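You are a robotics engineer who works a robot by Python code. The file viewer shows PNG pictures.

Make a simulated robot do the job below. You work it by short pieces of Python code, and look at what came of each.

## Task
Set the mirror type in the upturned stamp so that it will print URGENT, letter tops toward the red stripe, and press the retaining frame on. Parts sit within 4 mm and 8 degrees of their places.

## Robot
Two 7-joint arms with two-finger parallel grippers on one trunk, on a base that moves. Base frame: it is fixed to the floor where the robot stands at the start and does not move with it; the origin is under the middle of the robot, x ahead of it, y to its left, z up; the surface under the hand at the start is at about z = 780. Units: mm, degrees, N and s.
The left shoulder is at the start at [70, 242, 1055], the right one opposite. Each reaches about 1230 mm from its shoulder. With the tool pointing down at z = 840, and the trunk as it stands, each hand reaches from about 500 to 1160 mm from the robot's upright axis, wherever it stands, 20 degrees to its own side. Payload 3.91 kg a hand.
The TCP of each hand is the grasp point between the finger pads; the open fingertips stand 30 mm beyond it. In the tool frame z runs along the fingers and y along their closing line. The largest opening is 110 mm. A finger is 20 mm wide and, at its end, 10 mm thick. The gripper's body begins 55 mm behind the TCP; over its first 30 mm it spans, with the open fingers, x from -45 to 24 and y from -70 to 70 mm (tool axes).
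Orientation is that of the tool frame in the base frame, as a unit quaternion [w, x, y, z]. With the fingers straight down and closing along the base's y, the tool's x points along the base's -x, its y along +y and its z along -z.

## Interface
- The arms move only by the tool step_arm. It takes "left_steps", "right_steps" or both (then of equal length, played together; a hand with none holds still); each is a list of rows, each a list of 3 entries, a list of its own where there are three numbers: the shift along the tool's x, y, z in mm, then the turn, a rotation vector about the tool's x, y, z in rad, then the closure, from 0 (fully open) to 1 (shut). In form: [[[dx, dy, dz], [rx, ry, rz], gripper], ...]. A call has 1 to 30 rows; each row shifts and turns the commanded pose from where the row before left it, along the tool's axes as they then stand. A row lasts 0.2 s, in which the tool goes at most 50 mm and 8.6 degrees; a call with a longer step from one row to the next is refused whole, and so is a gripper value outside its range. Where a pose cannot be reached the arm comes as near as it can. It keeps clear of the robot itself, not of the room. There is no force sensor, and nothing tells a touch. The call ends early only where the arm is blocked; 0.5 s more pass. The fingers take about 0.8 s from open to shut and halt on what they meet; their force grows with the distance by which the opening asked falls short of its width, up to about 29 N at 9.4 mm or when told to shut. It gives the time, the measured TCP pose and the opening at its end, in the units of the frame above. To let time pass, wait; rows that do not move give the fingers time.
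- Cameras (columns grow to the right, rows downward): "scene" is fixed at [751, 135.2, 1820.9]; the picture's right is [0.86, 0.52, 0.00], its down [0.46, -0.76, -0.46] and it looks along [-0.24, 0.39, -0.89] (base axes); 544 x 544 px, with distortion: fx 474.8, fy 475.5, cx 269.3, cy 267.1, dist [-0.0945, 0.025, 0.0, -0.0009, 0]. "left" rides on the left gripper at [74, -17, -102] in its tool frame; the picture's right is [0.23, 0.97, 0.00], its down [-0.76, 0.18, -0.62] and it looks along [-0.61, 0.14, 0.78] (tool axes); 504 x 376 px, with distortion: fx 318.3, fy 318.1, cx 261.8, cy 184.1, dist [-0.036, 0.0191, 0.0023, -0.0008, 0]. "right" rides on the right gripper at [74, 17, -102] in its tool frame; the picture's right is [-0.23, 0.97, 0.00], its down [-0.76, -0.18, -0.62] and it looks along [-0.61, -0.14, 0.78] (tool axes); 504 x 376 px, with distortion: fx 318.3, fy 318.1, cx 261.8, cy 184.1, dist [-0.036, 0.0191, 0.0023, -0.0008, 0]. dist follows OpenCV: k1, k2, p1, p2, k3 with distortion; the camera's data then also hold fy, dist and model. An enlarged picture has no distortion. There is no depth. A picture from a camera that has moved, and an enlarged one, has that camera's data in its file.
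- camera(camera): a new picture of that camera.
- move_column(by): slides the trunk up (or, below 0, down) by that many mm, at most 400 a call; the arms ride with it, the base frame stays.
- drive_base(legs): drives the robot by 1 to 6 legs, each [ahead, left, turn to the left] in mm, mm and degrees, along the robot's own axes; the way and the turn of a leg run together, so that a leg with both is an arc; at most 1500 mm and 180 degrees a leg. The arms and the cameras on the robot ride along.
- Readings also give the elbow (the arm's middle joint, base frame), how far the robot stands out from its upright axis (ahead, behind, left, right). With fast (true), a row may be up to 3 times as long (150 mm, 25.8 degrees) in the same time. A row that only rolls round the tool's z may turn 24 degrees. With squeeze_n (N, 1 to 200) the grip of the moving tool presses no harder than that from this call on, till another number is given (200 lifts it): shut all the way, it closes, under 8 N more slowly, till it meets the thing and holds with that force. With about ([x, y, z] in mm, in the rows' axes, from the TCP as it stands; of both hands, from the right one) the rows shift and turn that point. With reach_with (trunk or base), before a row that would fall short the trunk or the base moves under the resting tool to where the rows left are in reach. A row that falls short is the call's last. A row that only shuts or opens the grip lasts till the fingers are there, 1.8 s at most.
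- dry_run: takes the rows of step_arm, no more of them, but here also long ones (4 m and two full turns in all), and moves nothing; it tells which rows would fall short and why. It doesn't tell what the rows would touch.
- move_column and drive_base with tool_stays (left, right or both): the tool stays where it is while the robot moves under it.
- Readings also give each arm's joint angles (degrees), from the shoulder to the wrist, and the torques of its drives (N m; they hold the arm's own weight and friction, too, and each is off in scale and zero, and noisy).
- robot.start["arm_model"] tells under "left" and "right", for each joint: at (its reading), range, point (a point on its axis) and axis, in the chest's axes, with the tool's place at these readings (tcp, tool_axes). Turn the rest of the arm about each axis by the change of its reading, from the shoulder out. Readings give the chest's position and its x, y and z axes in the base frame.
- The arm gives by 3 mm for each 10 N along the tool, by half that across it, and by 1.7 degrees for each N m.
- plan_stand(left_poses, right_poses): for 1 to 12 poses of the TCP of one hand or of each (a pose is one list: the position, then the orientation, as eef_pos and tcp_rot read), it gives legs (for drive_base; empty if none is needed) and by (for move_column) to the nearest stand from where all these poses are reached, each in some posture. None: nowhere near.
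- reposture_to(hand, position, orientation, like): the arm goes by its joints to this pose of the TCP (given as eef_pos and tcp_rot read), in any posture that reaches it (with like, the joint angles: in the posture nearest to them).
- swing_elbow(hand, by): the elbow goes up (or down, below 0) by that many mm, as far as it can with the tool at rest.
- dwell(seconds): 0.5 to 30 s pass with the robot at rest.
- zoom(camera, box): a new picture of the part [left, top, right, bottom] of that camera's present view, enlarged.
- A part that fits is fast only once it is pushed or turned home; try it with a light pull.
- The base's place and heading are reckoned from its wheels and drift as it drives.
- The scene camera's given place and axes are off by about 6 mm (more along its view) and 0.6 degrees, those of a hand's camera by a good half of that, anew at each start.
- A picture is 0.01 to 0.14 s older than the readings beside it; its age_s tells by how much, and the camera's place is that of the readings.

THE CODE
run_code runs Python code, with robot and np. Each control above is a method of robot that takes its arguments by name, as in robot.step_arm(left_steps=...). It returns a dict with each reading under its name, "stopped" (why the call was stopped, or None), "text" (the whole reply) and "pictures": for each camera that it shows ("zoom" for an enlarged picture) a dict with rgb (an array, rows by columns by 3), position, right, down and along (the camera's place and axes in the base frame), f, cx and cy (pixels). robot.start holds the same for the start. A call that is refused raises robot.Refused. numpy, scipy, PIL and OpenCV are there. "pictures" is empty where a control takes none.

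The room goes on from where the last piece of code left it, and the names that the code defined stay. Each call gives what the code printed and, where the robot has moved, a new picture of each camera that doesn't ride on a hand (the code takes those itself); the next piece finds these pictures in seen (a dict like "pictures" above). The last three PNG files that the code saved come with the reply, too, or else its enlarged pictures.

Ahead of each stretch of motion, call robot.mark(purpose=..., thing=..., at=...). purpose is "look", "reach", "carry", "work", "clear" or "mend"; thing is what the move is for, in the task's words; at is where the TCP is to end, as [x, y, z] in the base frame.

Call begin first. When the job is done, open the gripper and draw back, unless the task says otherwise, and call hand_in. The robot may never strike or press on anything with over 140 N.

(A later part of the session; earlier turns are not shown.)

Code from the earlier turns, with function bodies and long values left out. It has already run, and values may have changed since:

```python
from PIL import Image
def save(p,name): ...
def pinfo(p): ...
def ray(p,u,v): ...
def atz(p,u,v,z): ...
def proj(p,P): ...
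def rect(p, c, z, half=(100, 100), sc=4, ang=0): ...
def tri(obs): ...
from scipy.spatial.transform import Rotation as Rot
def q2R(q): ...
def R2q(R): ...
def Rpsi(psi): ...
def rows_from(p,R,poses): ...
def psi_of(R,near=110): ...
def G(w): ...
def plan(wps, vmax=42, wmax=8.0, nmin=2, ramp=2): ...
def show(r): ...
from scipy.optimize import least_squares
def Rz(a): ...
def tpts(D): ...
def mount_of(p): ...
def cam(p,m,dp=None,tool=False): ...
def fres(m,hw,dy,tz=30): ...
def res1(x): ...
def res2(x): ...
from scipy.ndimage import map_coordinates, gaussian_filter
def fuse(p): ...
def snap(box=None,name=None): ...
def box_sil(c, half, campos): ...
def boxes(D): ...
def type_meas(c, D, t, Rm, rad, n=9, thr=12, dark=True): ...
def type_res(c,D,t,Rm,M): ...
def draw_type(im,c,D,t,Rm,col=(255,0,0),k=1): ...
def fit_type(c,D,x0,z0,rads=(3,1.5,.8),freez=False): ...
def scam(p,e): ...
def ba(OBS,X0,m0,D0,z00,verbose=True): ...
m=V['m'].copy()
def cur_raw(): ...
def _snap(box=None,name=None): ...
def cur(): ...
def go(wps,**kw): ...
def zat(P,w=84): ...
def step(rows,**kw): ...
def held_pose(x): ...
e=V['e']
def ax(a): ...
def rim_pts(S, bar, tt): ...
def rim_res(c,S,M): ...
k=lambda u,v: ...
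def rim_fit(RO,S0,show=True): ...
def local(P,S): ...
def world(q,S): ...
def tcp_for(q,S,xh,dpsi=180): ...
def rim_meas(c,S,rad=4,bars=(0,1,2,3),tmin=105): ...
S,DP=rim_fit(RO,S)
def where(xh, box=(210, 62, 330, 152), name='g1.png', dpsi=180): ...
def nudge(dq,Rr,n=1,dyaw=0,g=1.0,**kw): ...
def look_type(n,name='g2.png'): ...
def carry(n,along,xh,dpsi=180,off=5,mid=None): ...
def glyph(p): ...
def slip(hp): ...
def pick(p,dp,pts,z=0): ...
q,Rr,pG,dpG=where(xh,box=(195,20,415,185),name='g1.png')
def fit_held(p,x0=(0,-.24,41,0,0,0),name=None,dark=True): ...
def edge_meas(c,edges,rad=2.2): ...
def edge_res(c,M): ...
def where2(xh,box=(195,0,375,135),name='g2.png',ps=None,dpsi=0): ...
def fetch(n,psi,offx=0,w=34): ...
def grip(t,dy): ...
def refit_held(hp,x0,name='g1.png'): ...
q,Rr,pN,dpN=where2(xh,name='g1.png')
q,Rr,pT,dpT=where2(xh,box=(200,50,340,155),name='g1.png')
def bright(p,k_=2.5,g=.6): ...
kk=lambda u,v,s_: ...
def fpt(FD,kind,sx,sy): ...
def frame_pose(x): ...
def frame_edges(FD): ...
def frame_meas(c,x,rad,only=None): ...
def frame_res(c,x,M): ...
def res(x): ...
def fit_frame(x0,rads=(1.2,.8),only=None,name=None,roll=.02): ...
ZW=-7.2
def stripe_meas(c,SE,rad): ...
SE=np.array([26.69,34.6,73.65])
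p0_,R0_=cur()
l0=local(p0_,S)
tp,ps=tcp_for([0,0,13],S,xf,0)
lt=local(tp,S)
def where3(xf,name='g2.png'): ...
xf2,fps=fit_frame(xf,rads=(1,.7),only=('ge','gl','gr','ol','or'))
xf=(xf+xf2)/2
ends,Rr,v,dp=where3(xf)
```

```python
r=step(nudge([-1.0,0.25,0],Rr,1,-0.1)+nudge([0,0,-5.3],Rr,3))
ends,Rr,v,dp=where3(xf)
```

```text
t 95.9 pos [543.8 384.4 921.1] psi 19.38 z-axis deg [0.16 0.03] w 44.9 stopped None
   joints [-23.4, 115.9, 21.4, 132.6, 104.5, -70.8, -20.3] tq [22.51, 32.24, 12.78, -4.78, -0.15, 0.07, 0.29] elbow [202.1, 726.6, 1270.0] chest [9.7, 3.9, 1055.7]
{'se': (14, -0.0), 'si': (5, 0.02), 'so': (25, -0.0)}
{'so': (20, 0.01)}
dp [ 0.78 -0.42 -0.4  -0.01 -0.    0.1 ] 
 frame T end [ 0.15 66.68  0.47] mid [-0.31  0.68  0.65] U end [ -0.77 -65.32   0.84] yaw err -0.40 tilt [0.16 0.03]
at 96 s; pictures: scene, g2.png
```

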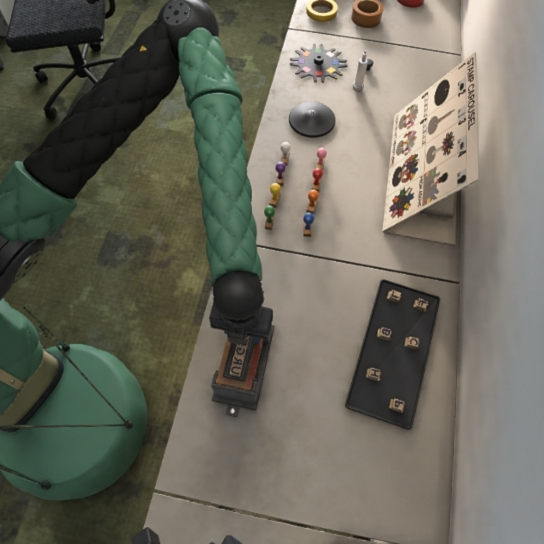

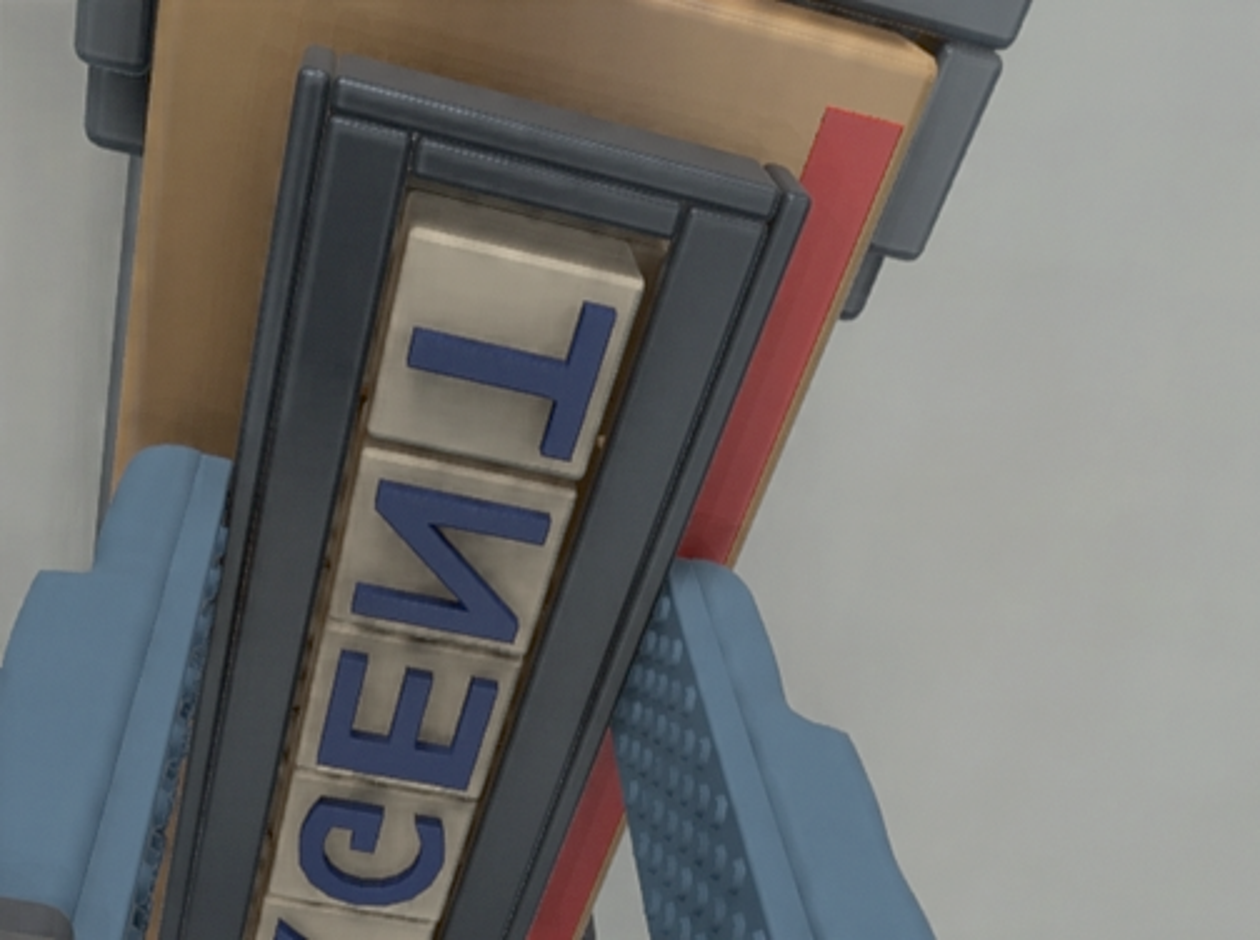

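```python
r=step(nudge([0.2,-0.65,0],Rr,1,0.3)+nudge([0,0,0],Rr,1)+nudge([0,0,-4.2],Rr,3))
ends,Rr,v,dp=where3(xf)
```

```text
t 97.0 pos [543.8 384.3 920.9] psi 19.95 z-axis deg [0.52 0.34] w 44.9 stopped None
   joints [-23.6, 116.1, 21.3, 132.7, 104.1, -70.5, -19.5] tq [19.72, 31.62, 10.68, -2.9, 0.11, 0.15, 0.32] elbow [202.2, 722.6, 1271.7] chest [9.6, 3.8, 1055.8]
{'se': (14, -0.0), 'si': (5, 0.01), 'so': (25, -0.0)}
{'so': (22, -0.0)}
dp [ 1.18 -0.28 -0.32 -0.01 -0.01  0.15] 
 frame T end [ 0.84 66.06 -0.41] mid [ 0.99  0.06 -0.39] U end [  1.13 -65.94  -0.37] yaw err 0.12 tilt [0.51 0.31]
at 97 s; pictures: scene, g2.png
```

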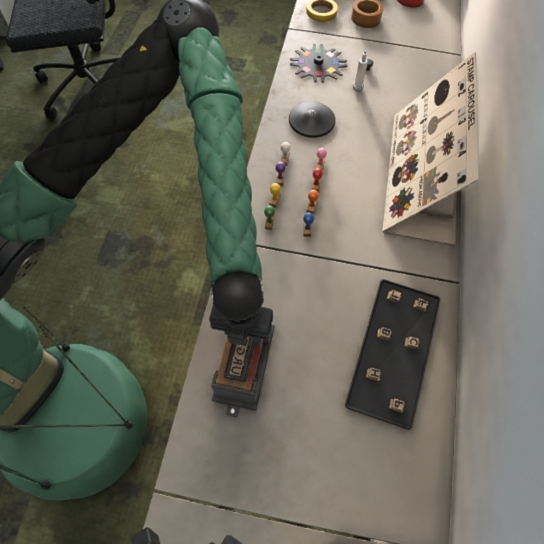

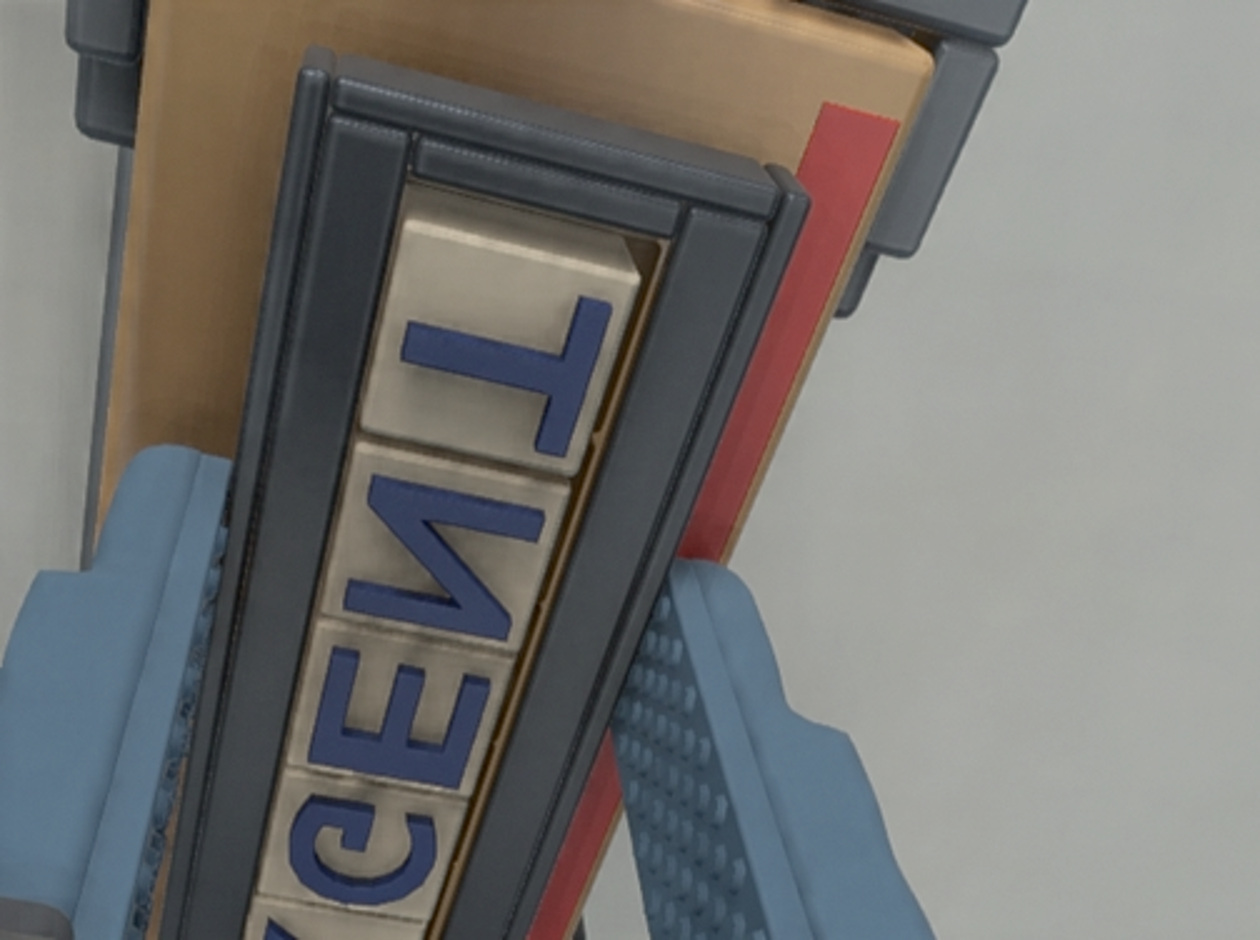

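```python
robot.mark(purpose='mend',thing='retaining frame',at=[543.5,384,917])
r=step(nudge([-1.15,0,0.6],Rr,3))
ends,Rr,v,dp=where3(xf)
```

```text
t 97.7 pos [542.9 382.5 917.4] psi 19.95 z-axis deg [0.48 0.08] w 44.9 stopped None
   joints [-23.6, 116.0, 21.2, 132.8, 104.0, -70.4, -19.5] tq [22.27, 32.28, 13.03, -4.72, -0.12, -0.03, 0.27] elbow [200.8, 724.6, 1267.9] chest [9.8, 3.9, 1055.6]
{'se': (14, -0.0), 'si': (5, -0.0), 'so': (24, -0.01)}
{'so': (20, 0.01)}
dp [ 0.67  0.34 -0.38 -0.   -0.    0.02] 
 frame T end [-0.09 65.96 -3.14] mid [-0.01 -0.04 -2.94] U end [  0.07 -66.04  -2.73] yaw err 0.07 tilt [0.45 0.12]
at 98 s; pictures: scene, g2.png
```

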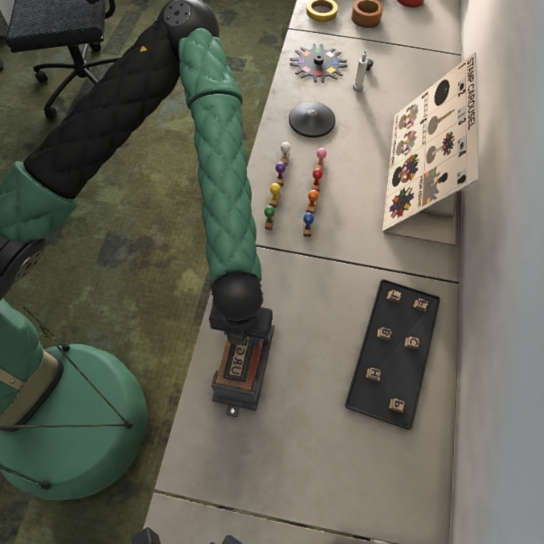

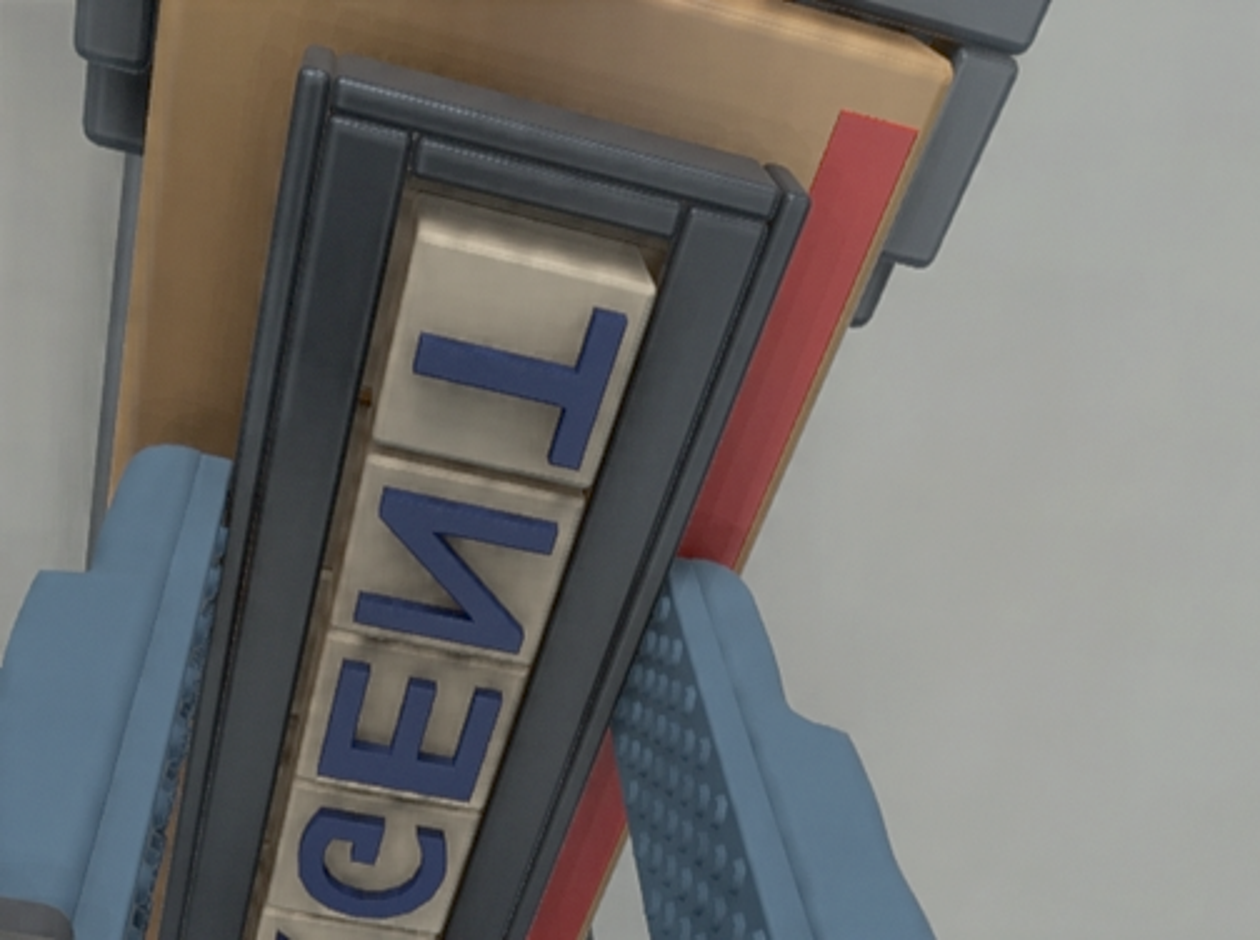

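```python
robot.mark(purpose='work',thing='retaining frame',at=tcp_for([0,0,-7.2],S,xf,0)[0].tolist())
r=step(nudge([0,0,-10.4],Rr,5))
xf3,fps=fit_frame(xf,rads=(1.2,.7),only=('ge','gl','gr','ol','or'))
ends,Rr,v,dp=where3(xf)
```

```text
t 98.9 pos [544.4 383.1 912.6] psi 19.79 z-axis deg [-0.16 -0.03] w 44.9 stopped None
   joints [-24.5, 116.3, 21.2, 132.5, 104.1, -70.0, -19.7] tq [17.57, 30.66, 8.84, -3.32, -0.29, 0.55, 0.24] elbow [206.6, 722.9, 1270.4] chest [8.7, 3.3, 1054.7]
{'ge': (24, -0.0), 'gl': (18, -0.1), 'gr': (14, 0.1), 'ol': (20, 0.0), 'or': (17, -0.02)}
{'gl': (33, -0.21), 'gr': (37, 0.16), 'ol': (26, -0.01), 'or': (41, -0.01)}
frame in tool [-20.29  -0.03  33.71  -0.2    0.08  -0.17] sd [0.05 0.02 0.07 0.02 0.11 0.02]
{'se': (14, 0.0), 'si': (24, 0.01), 'so': (23, -0.0)}
{'si': (27, -0.01), 'so': (17, -0.0)}
dp [ 1.35 -0.41 -0.38 -0.01 -0.    0.13] 
 frame T end [ 0.1  65.6  -8.13] mid [ 0.15 -0.4  -8.06] U end [  0.21 -66.4   -7.98] yaw err 0.05 tilt [-0.19  0.  ]
at 99 s; pictures: scene, g2.png
```

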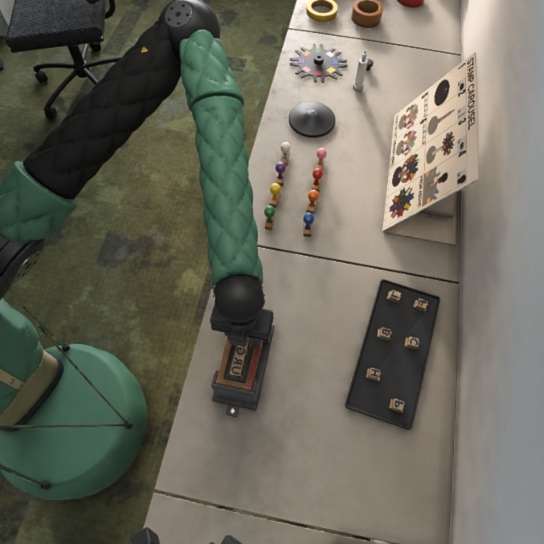

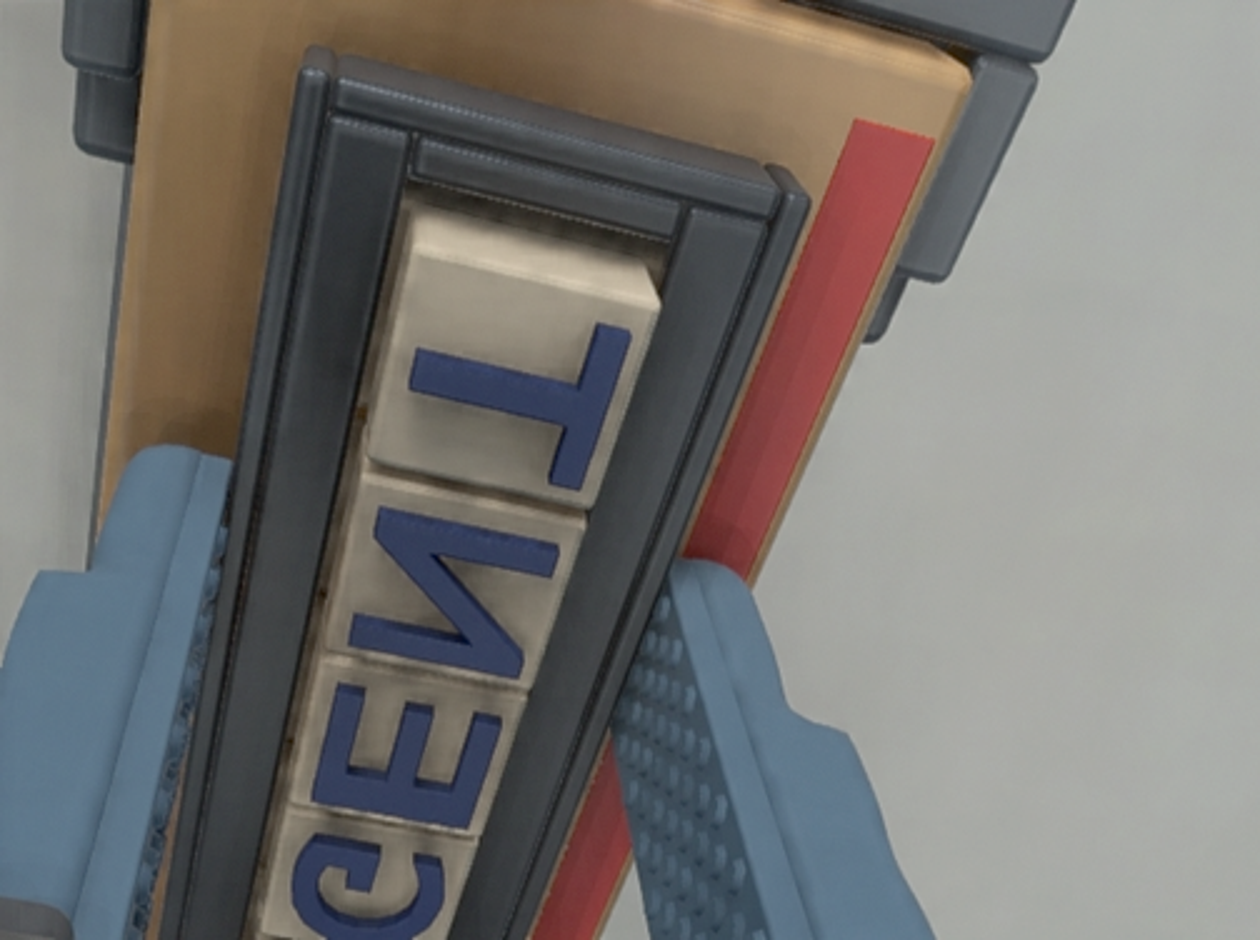

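```python
v1=v
r=step(nudge([0,0,-7],Rr,3))
xf3,fps=fit_frame(xf,rads=(1.2,.7),only=('ge','gl','gr','ol','or'))
ends,Rr,v,dp=where3(xf)
```

```text
t 99.7 pos [544.1 382.9 912.3] psi 19.95 z-axis deg [0.45 0.24] w 44.9 stopped None
   joints [-24.5, 116.3, 21.1, 132.6, 103.4, -69.6, -19.3] tq [9.53, 29.67, 3.49, -0.58, 0.04, 1.06, 0.28] elbow [206.6, 722.9, 1270.4] chest [7.3, 2.2, 1056.0]
{'ge': (24, 0.0), 'gl': (18, -0.08), 'gr': (14, 0.12), 'ol': (20, -0.0), 'or': (17, -0.01)}
{'gl': (33, -0.21), 'gr': (37, 0.17), 'ol': (26, -0.01), 'or': (41, -0.01)}
frame in tool [-20.3   -0.01  33.69  -0.2    0.13  -0.11] sd [0.05 0.02 0.07 0.02 0.11 0.02]
{'se': (14, -0.0), 'si': (24, 0.01), 'so': (23, -0.0)}
{'si': (26, -0.0), 'so': (18, 0.01)}
dp [ 0.76 -0.23 -0.49 -0.01  0.    0.1 ] 
 frame T end [ 0.13 65.55 -8.49] mid [ 0.28 -0.45 -8.34] U end [  0.44 -66.45  -8.2 ] yaw err 0.13 tilt [0.42 0.16]
at 100 s; pictures: scene, g2.png
```

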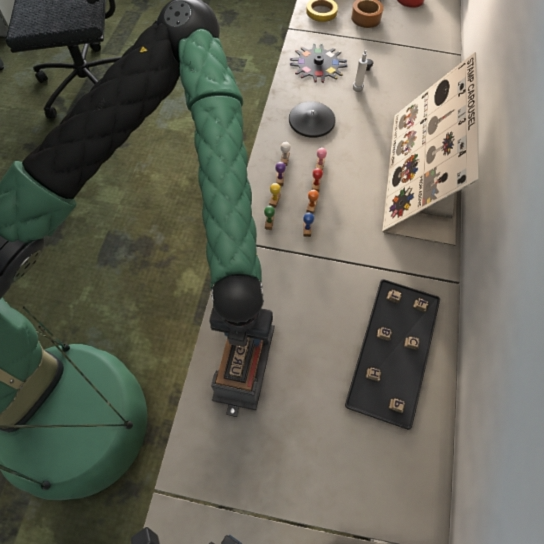

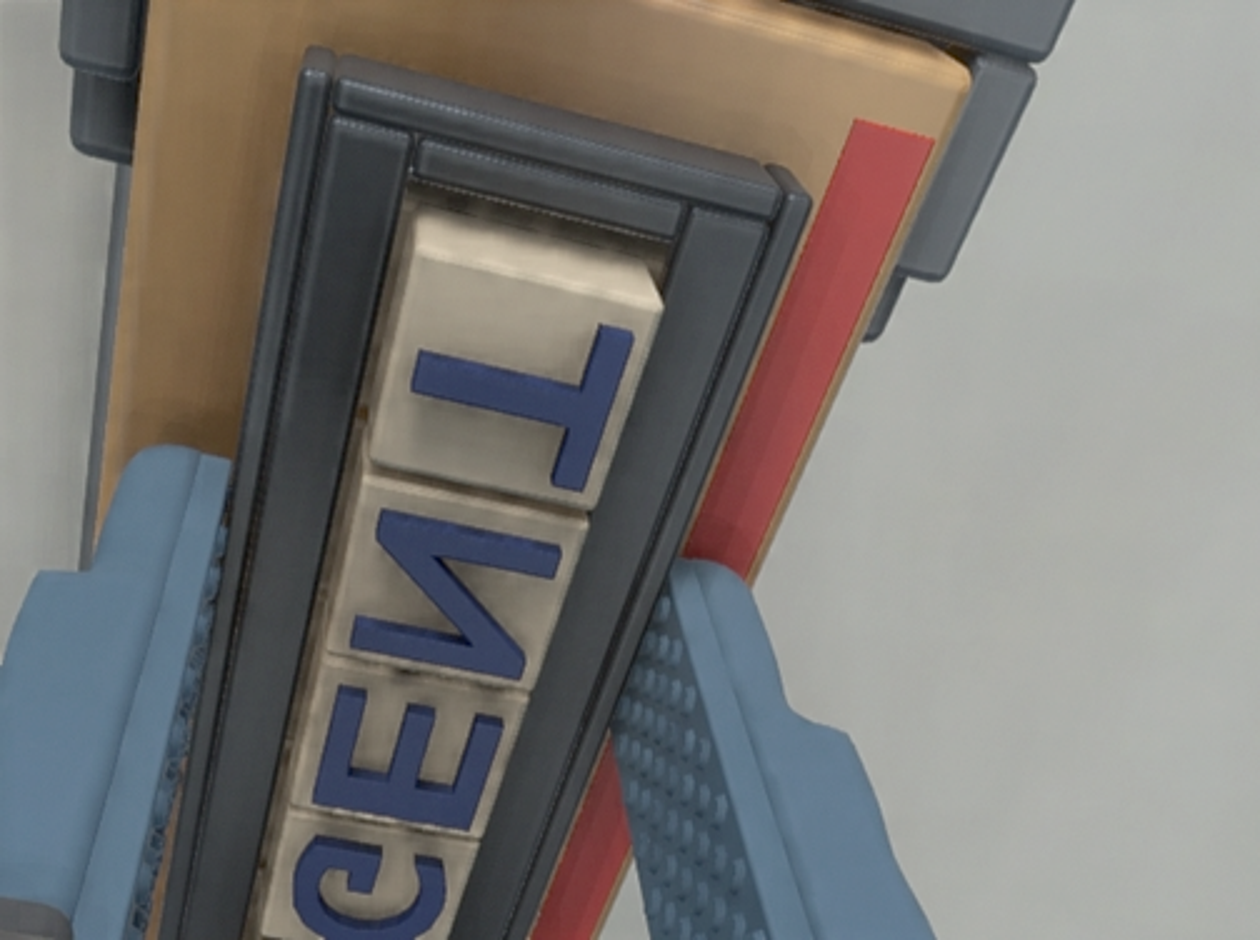

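```python
v2=v
r=step(nudge([0,0,14.2],Rr,4))
xf3,fps=fit_frame(xf,rads=(1.2,.7),only=('ge','gl','gr','ol','or'))
ends,Rr,v,dp=where3(xf)
```

```text
t 101.0 pos [543.2 383.3 915. ] psi 19.79 z-axis deg [0.45 0.24] w 44.9 stopped None
   joints [-24.0, 116.2, 21.0, 132.9, 103.6, -70.0, -19.2] tq [23.35, 33.5, 13.83, -4.95, -0.2, 0.24, 0.31] elbow [203.0, 721.0, 1271.6] chest [8.4, 3.7, 1054.0]
{'ge': (24, 0.01), 'gl': (18, -0.09), 'gr': (14, 0.11), 'ol': (20, -0.0), 'or': (17, -0.01)}
{'gl': (33, -0.22), 'gr': (37, 0.15), 'ol': (26, -0.02), 'or': (41, -0.01)}
frame in tool [-20.3   -0.03  33.67  -0.2    0.11  -0.09] sd [0.05 0.02 0.07 0.02 0.11 0.02]
{'se': (14, -0.0), 'si': (24, 0.01), 'so': (23, 0.01)}
{'si': (21, 0.0), 'so': (17, 0.02)}
dp [ 1.36  0.2  -2.45 -0.02  0.01  0.17] 
 frame T end [ 0.02 65.61 -8.05] mid [ 0.17 -0.39 -7.91] U end [  0.31 -66.39  -7.77] yaw err 0.13 tilt [0.42 0.17]
at 101 s; pictures: scene, g2.png
```

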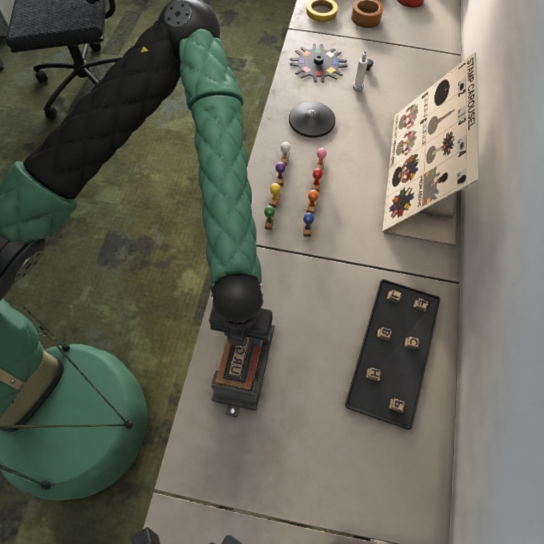

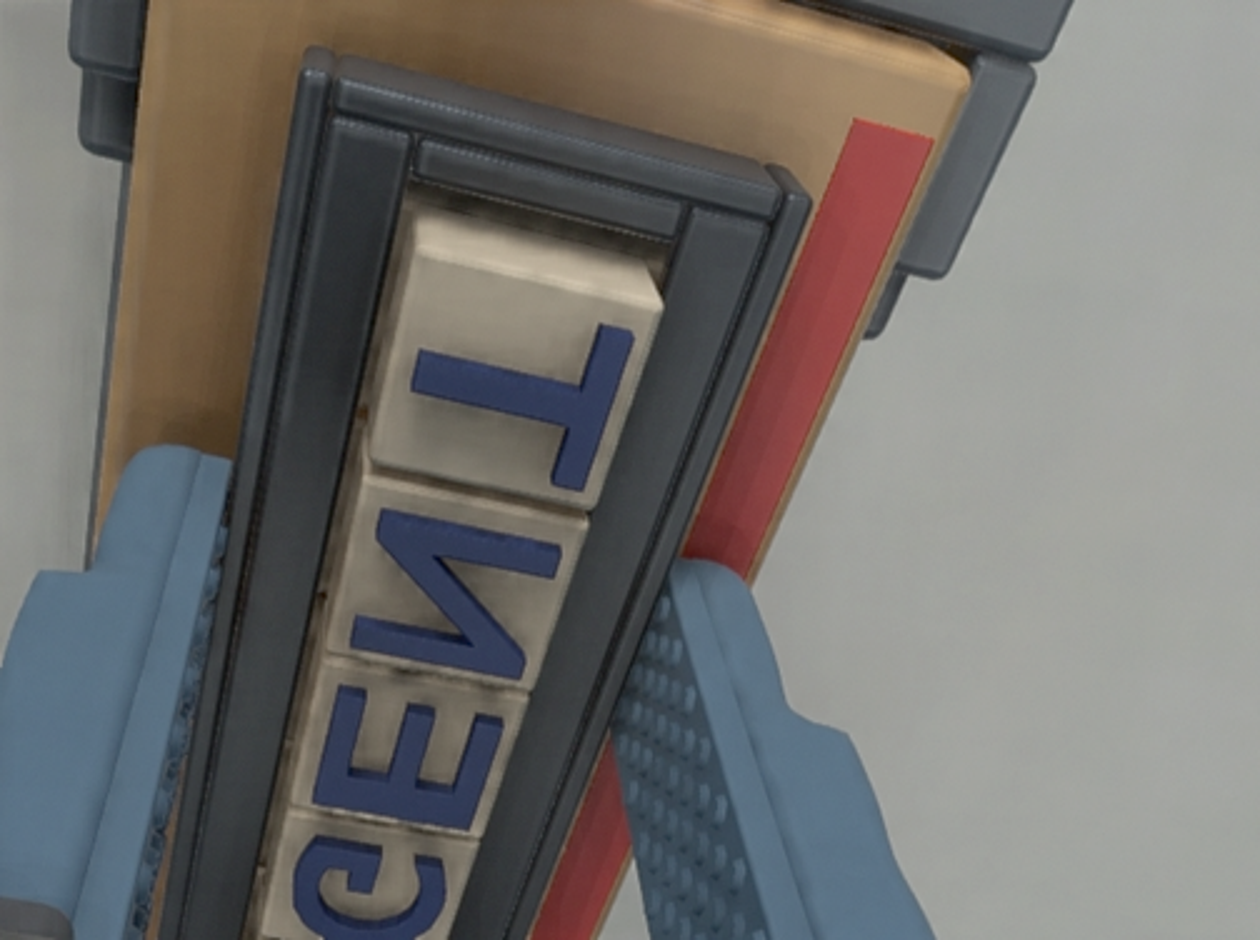

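```python
r=step(nudge([0,0,-3.0],Rr,2))
robot.mark(purpose='clear',thing='retaining frame',at=[505,470,1060])
r=step([[[0,0,0],[0,0,0],G(66)]])
p0_,R0_=cur()
r=go([(p0_+[0,0,45],20,G(75)),(np.array([505,470,1060.]),20,0.0)],ramp=3)
zs=robot.zoom(camera='scene',box=[195,298,295,398+22])['pictures']['zoom'];save(zs,'g1.png')
Image.fromarray(rect(scam(zs,e+np.r_[.7,-.9,1.06,0,0,0]),S[:2],S[2]+3,half=(95,50),sc=7,ang=S[3])).save('g2.png')
pf=snap();u,v_=proj(cam(pf,m),S[:3])[0];print(u,v_)
pf=snap([u-90,v_-75,u+90,v_+65]);bright(pf,2,.8).save('g3.png')
```

```text
t 101.6 pos [543.1 382.4 913.9] psi 19.79 z-axis deg [0.45 0.24] w 44.9 stopped None
   joints [-24.0, 116.2, 20.9, 133.0, 103.3, -69.8, -19.2] tq [21.48, 33.26, 12.85, -4.53, -0.14, 0.32, 0.29] elbow [204.2, 722.2, 1271.6] chest [8.4, 3.7, 1054.2]
t 102.4 pos [543.5 383.2 912.6] psi 19.79 z-axis deg [0.45 0.24] w 65.8 stopped None
   joints [-24.3, 116.3, 21.0, 132.9, 103.4, -69.6, -19.2] tq [22.37, 32.05, 12.42, -4.49, -0.18, -0.02, 0.28] elbow [203.8, 720.7, 1271.5] chest [8.4, 3.6, 1054.2]
t 104.4 pos [ 504.8  470.9 1060.9] psi 19.79 z-axis deg [0.23 0.12] w 107.7 stopped None
   joints [1.3, 101.9, 18.2, 128.6, 111.0, -97.0, -28.5] tq [15.3, 42.43, 13.47, -5.96, -0.24, 0.09, 0.26] elbow [100.6, 772.0, 1182.2] chest [8.9, 4.0, 1055.8]
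   target [ 505.  470. 1060.] eef-t [-0.2  0.9  0.9] cam-t [-0.81  1.78  0.16] fused psi 19.77 tilt [0.19 0.08]
245.11521556063545 157.82491170857568
at 104 s; pictures: scene, g1.png, g2.png, g3.png
```

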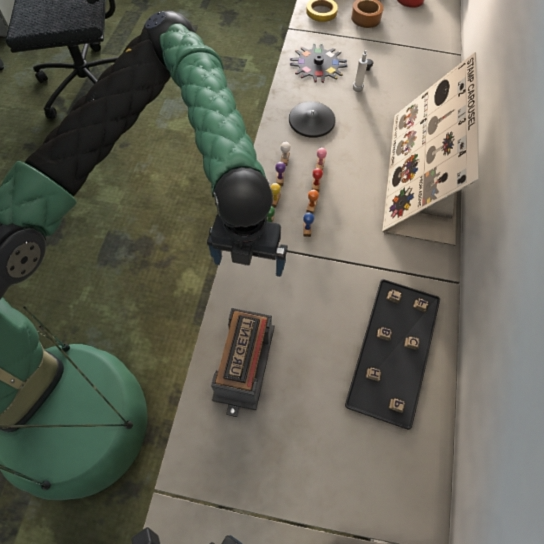

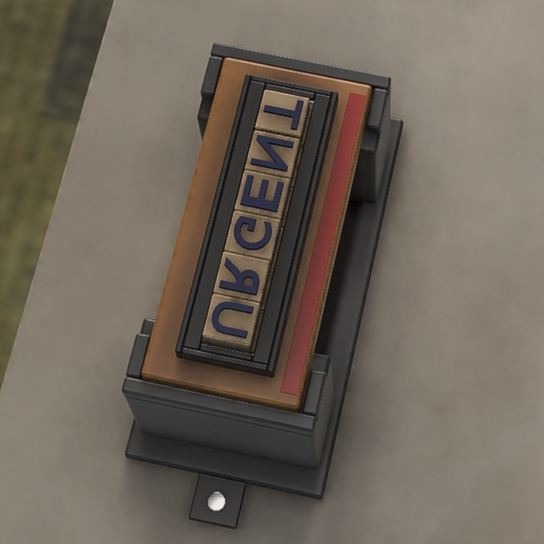

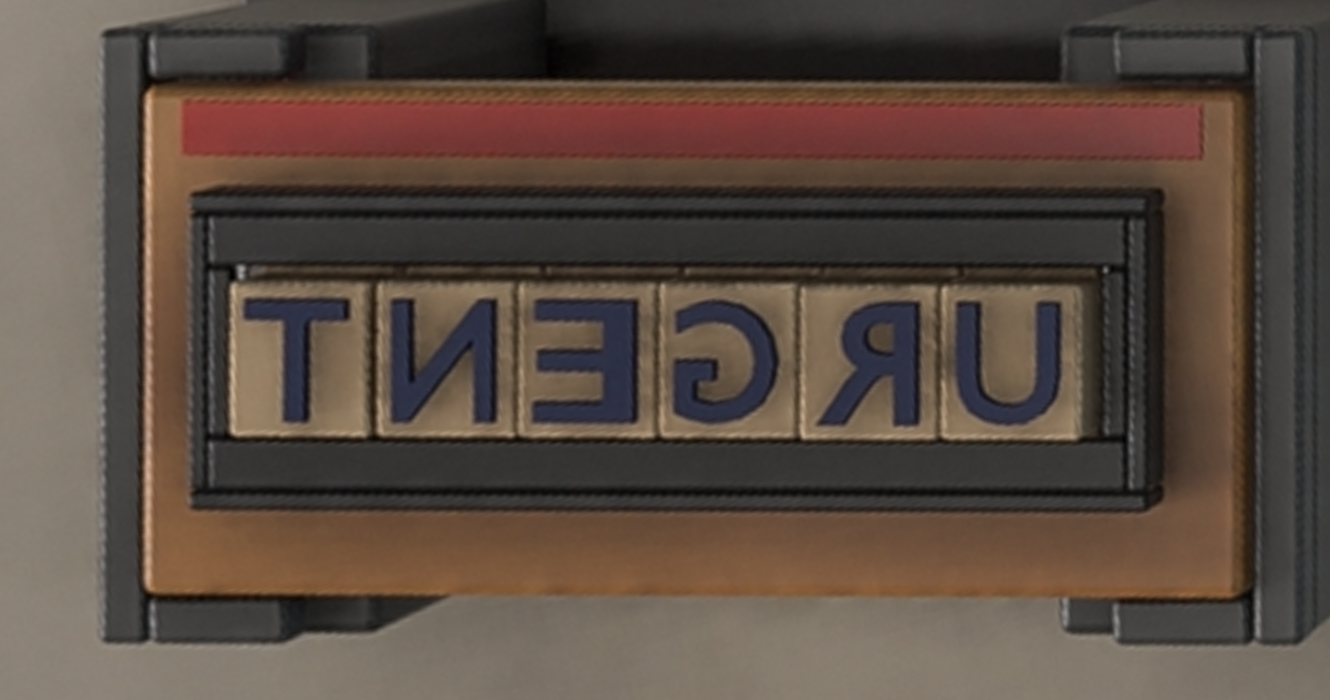

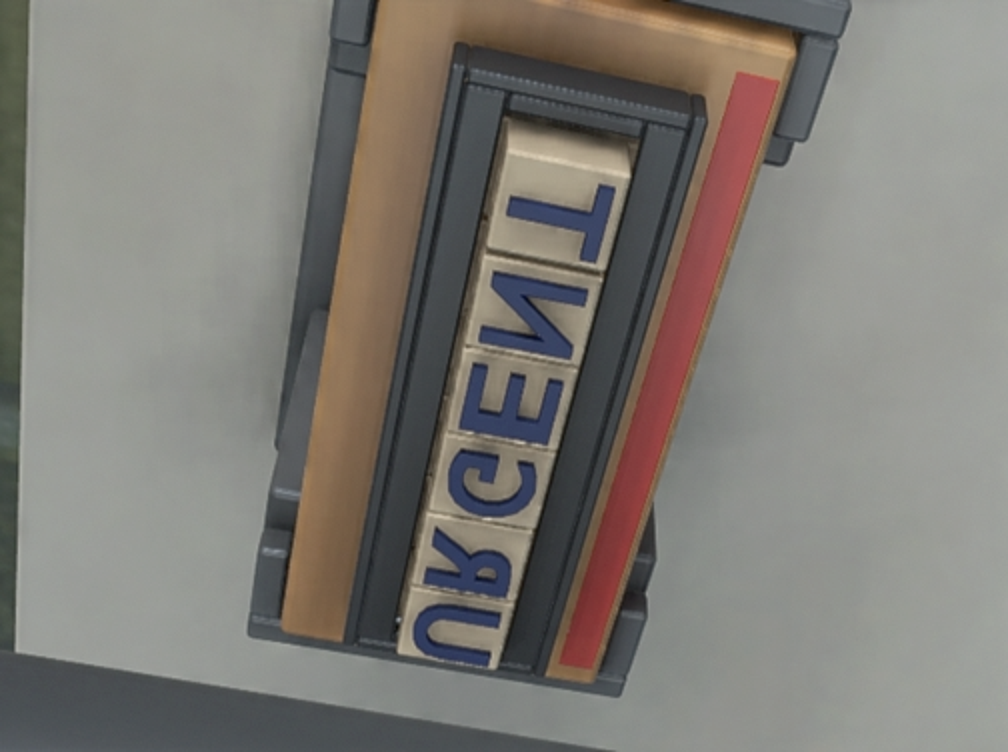

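Request:
hand_in()

```text
Handed in.
```

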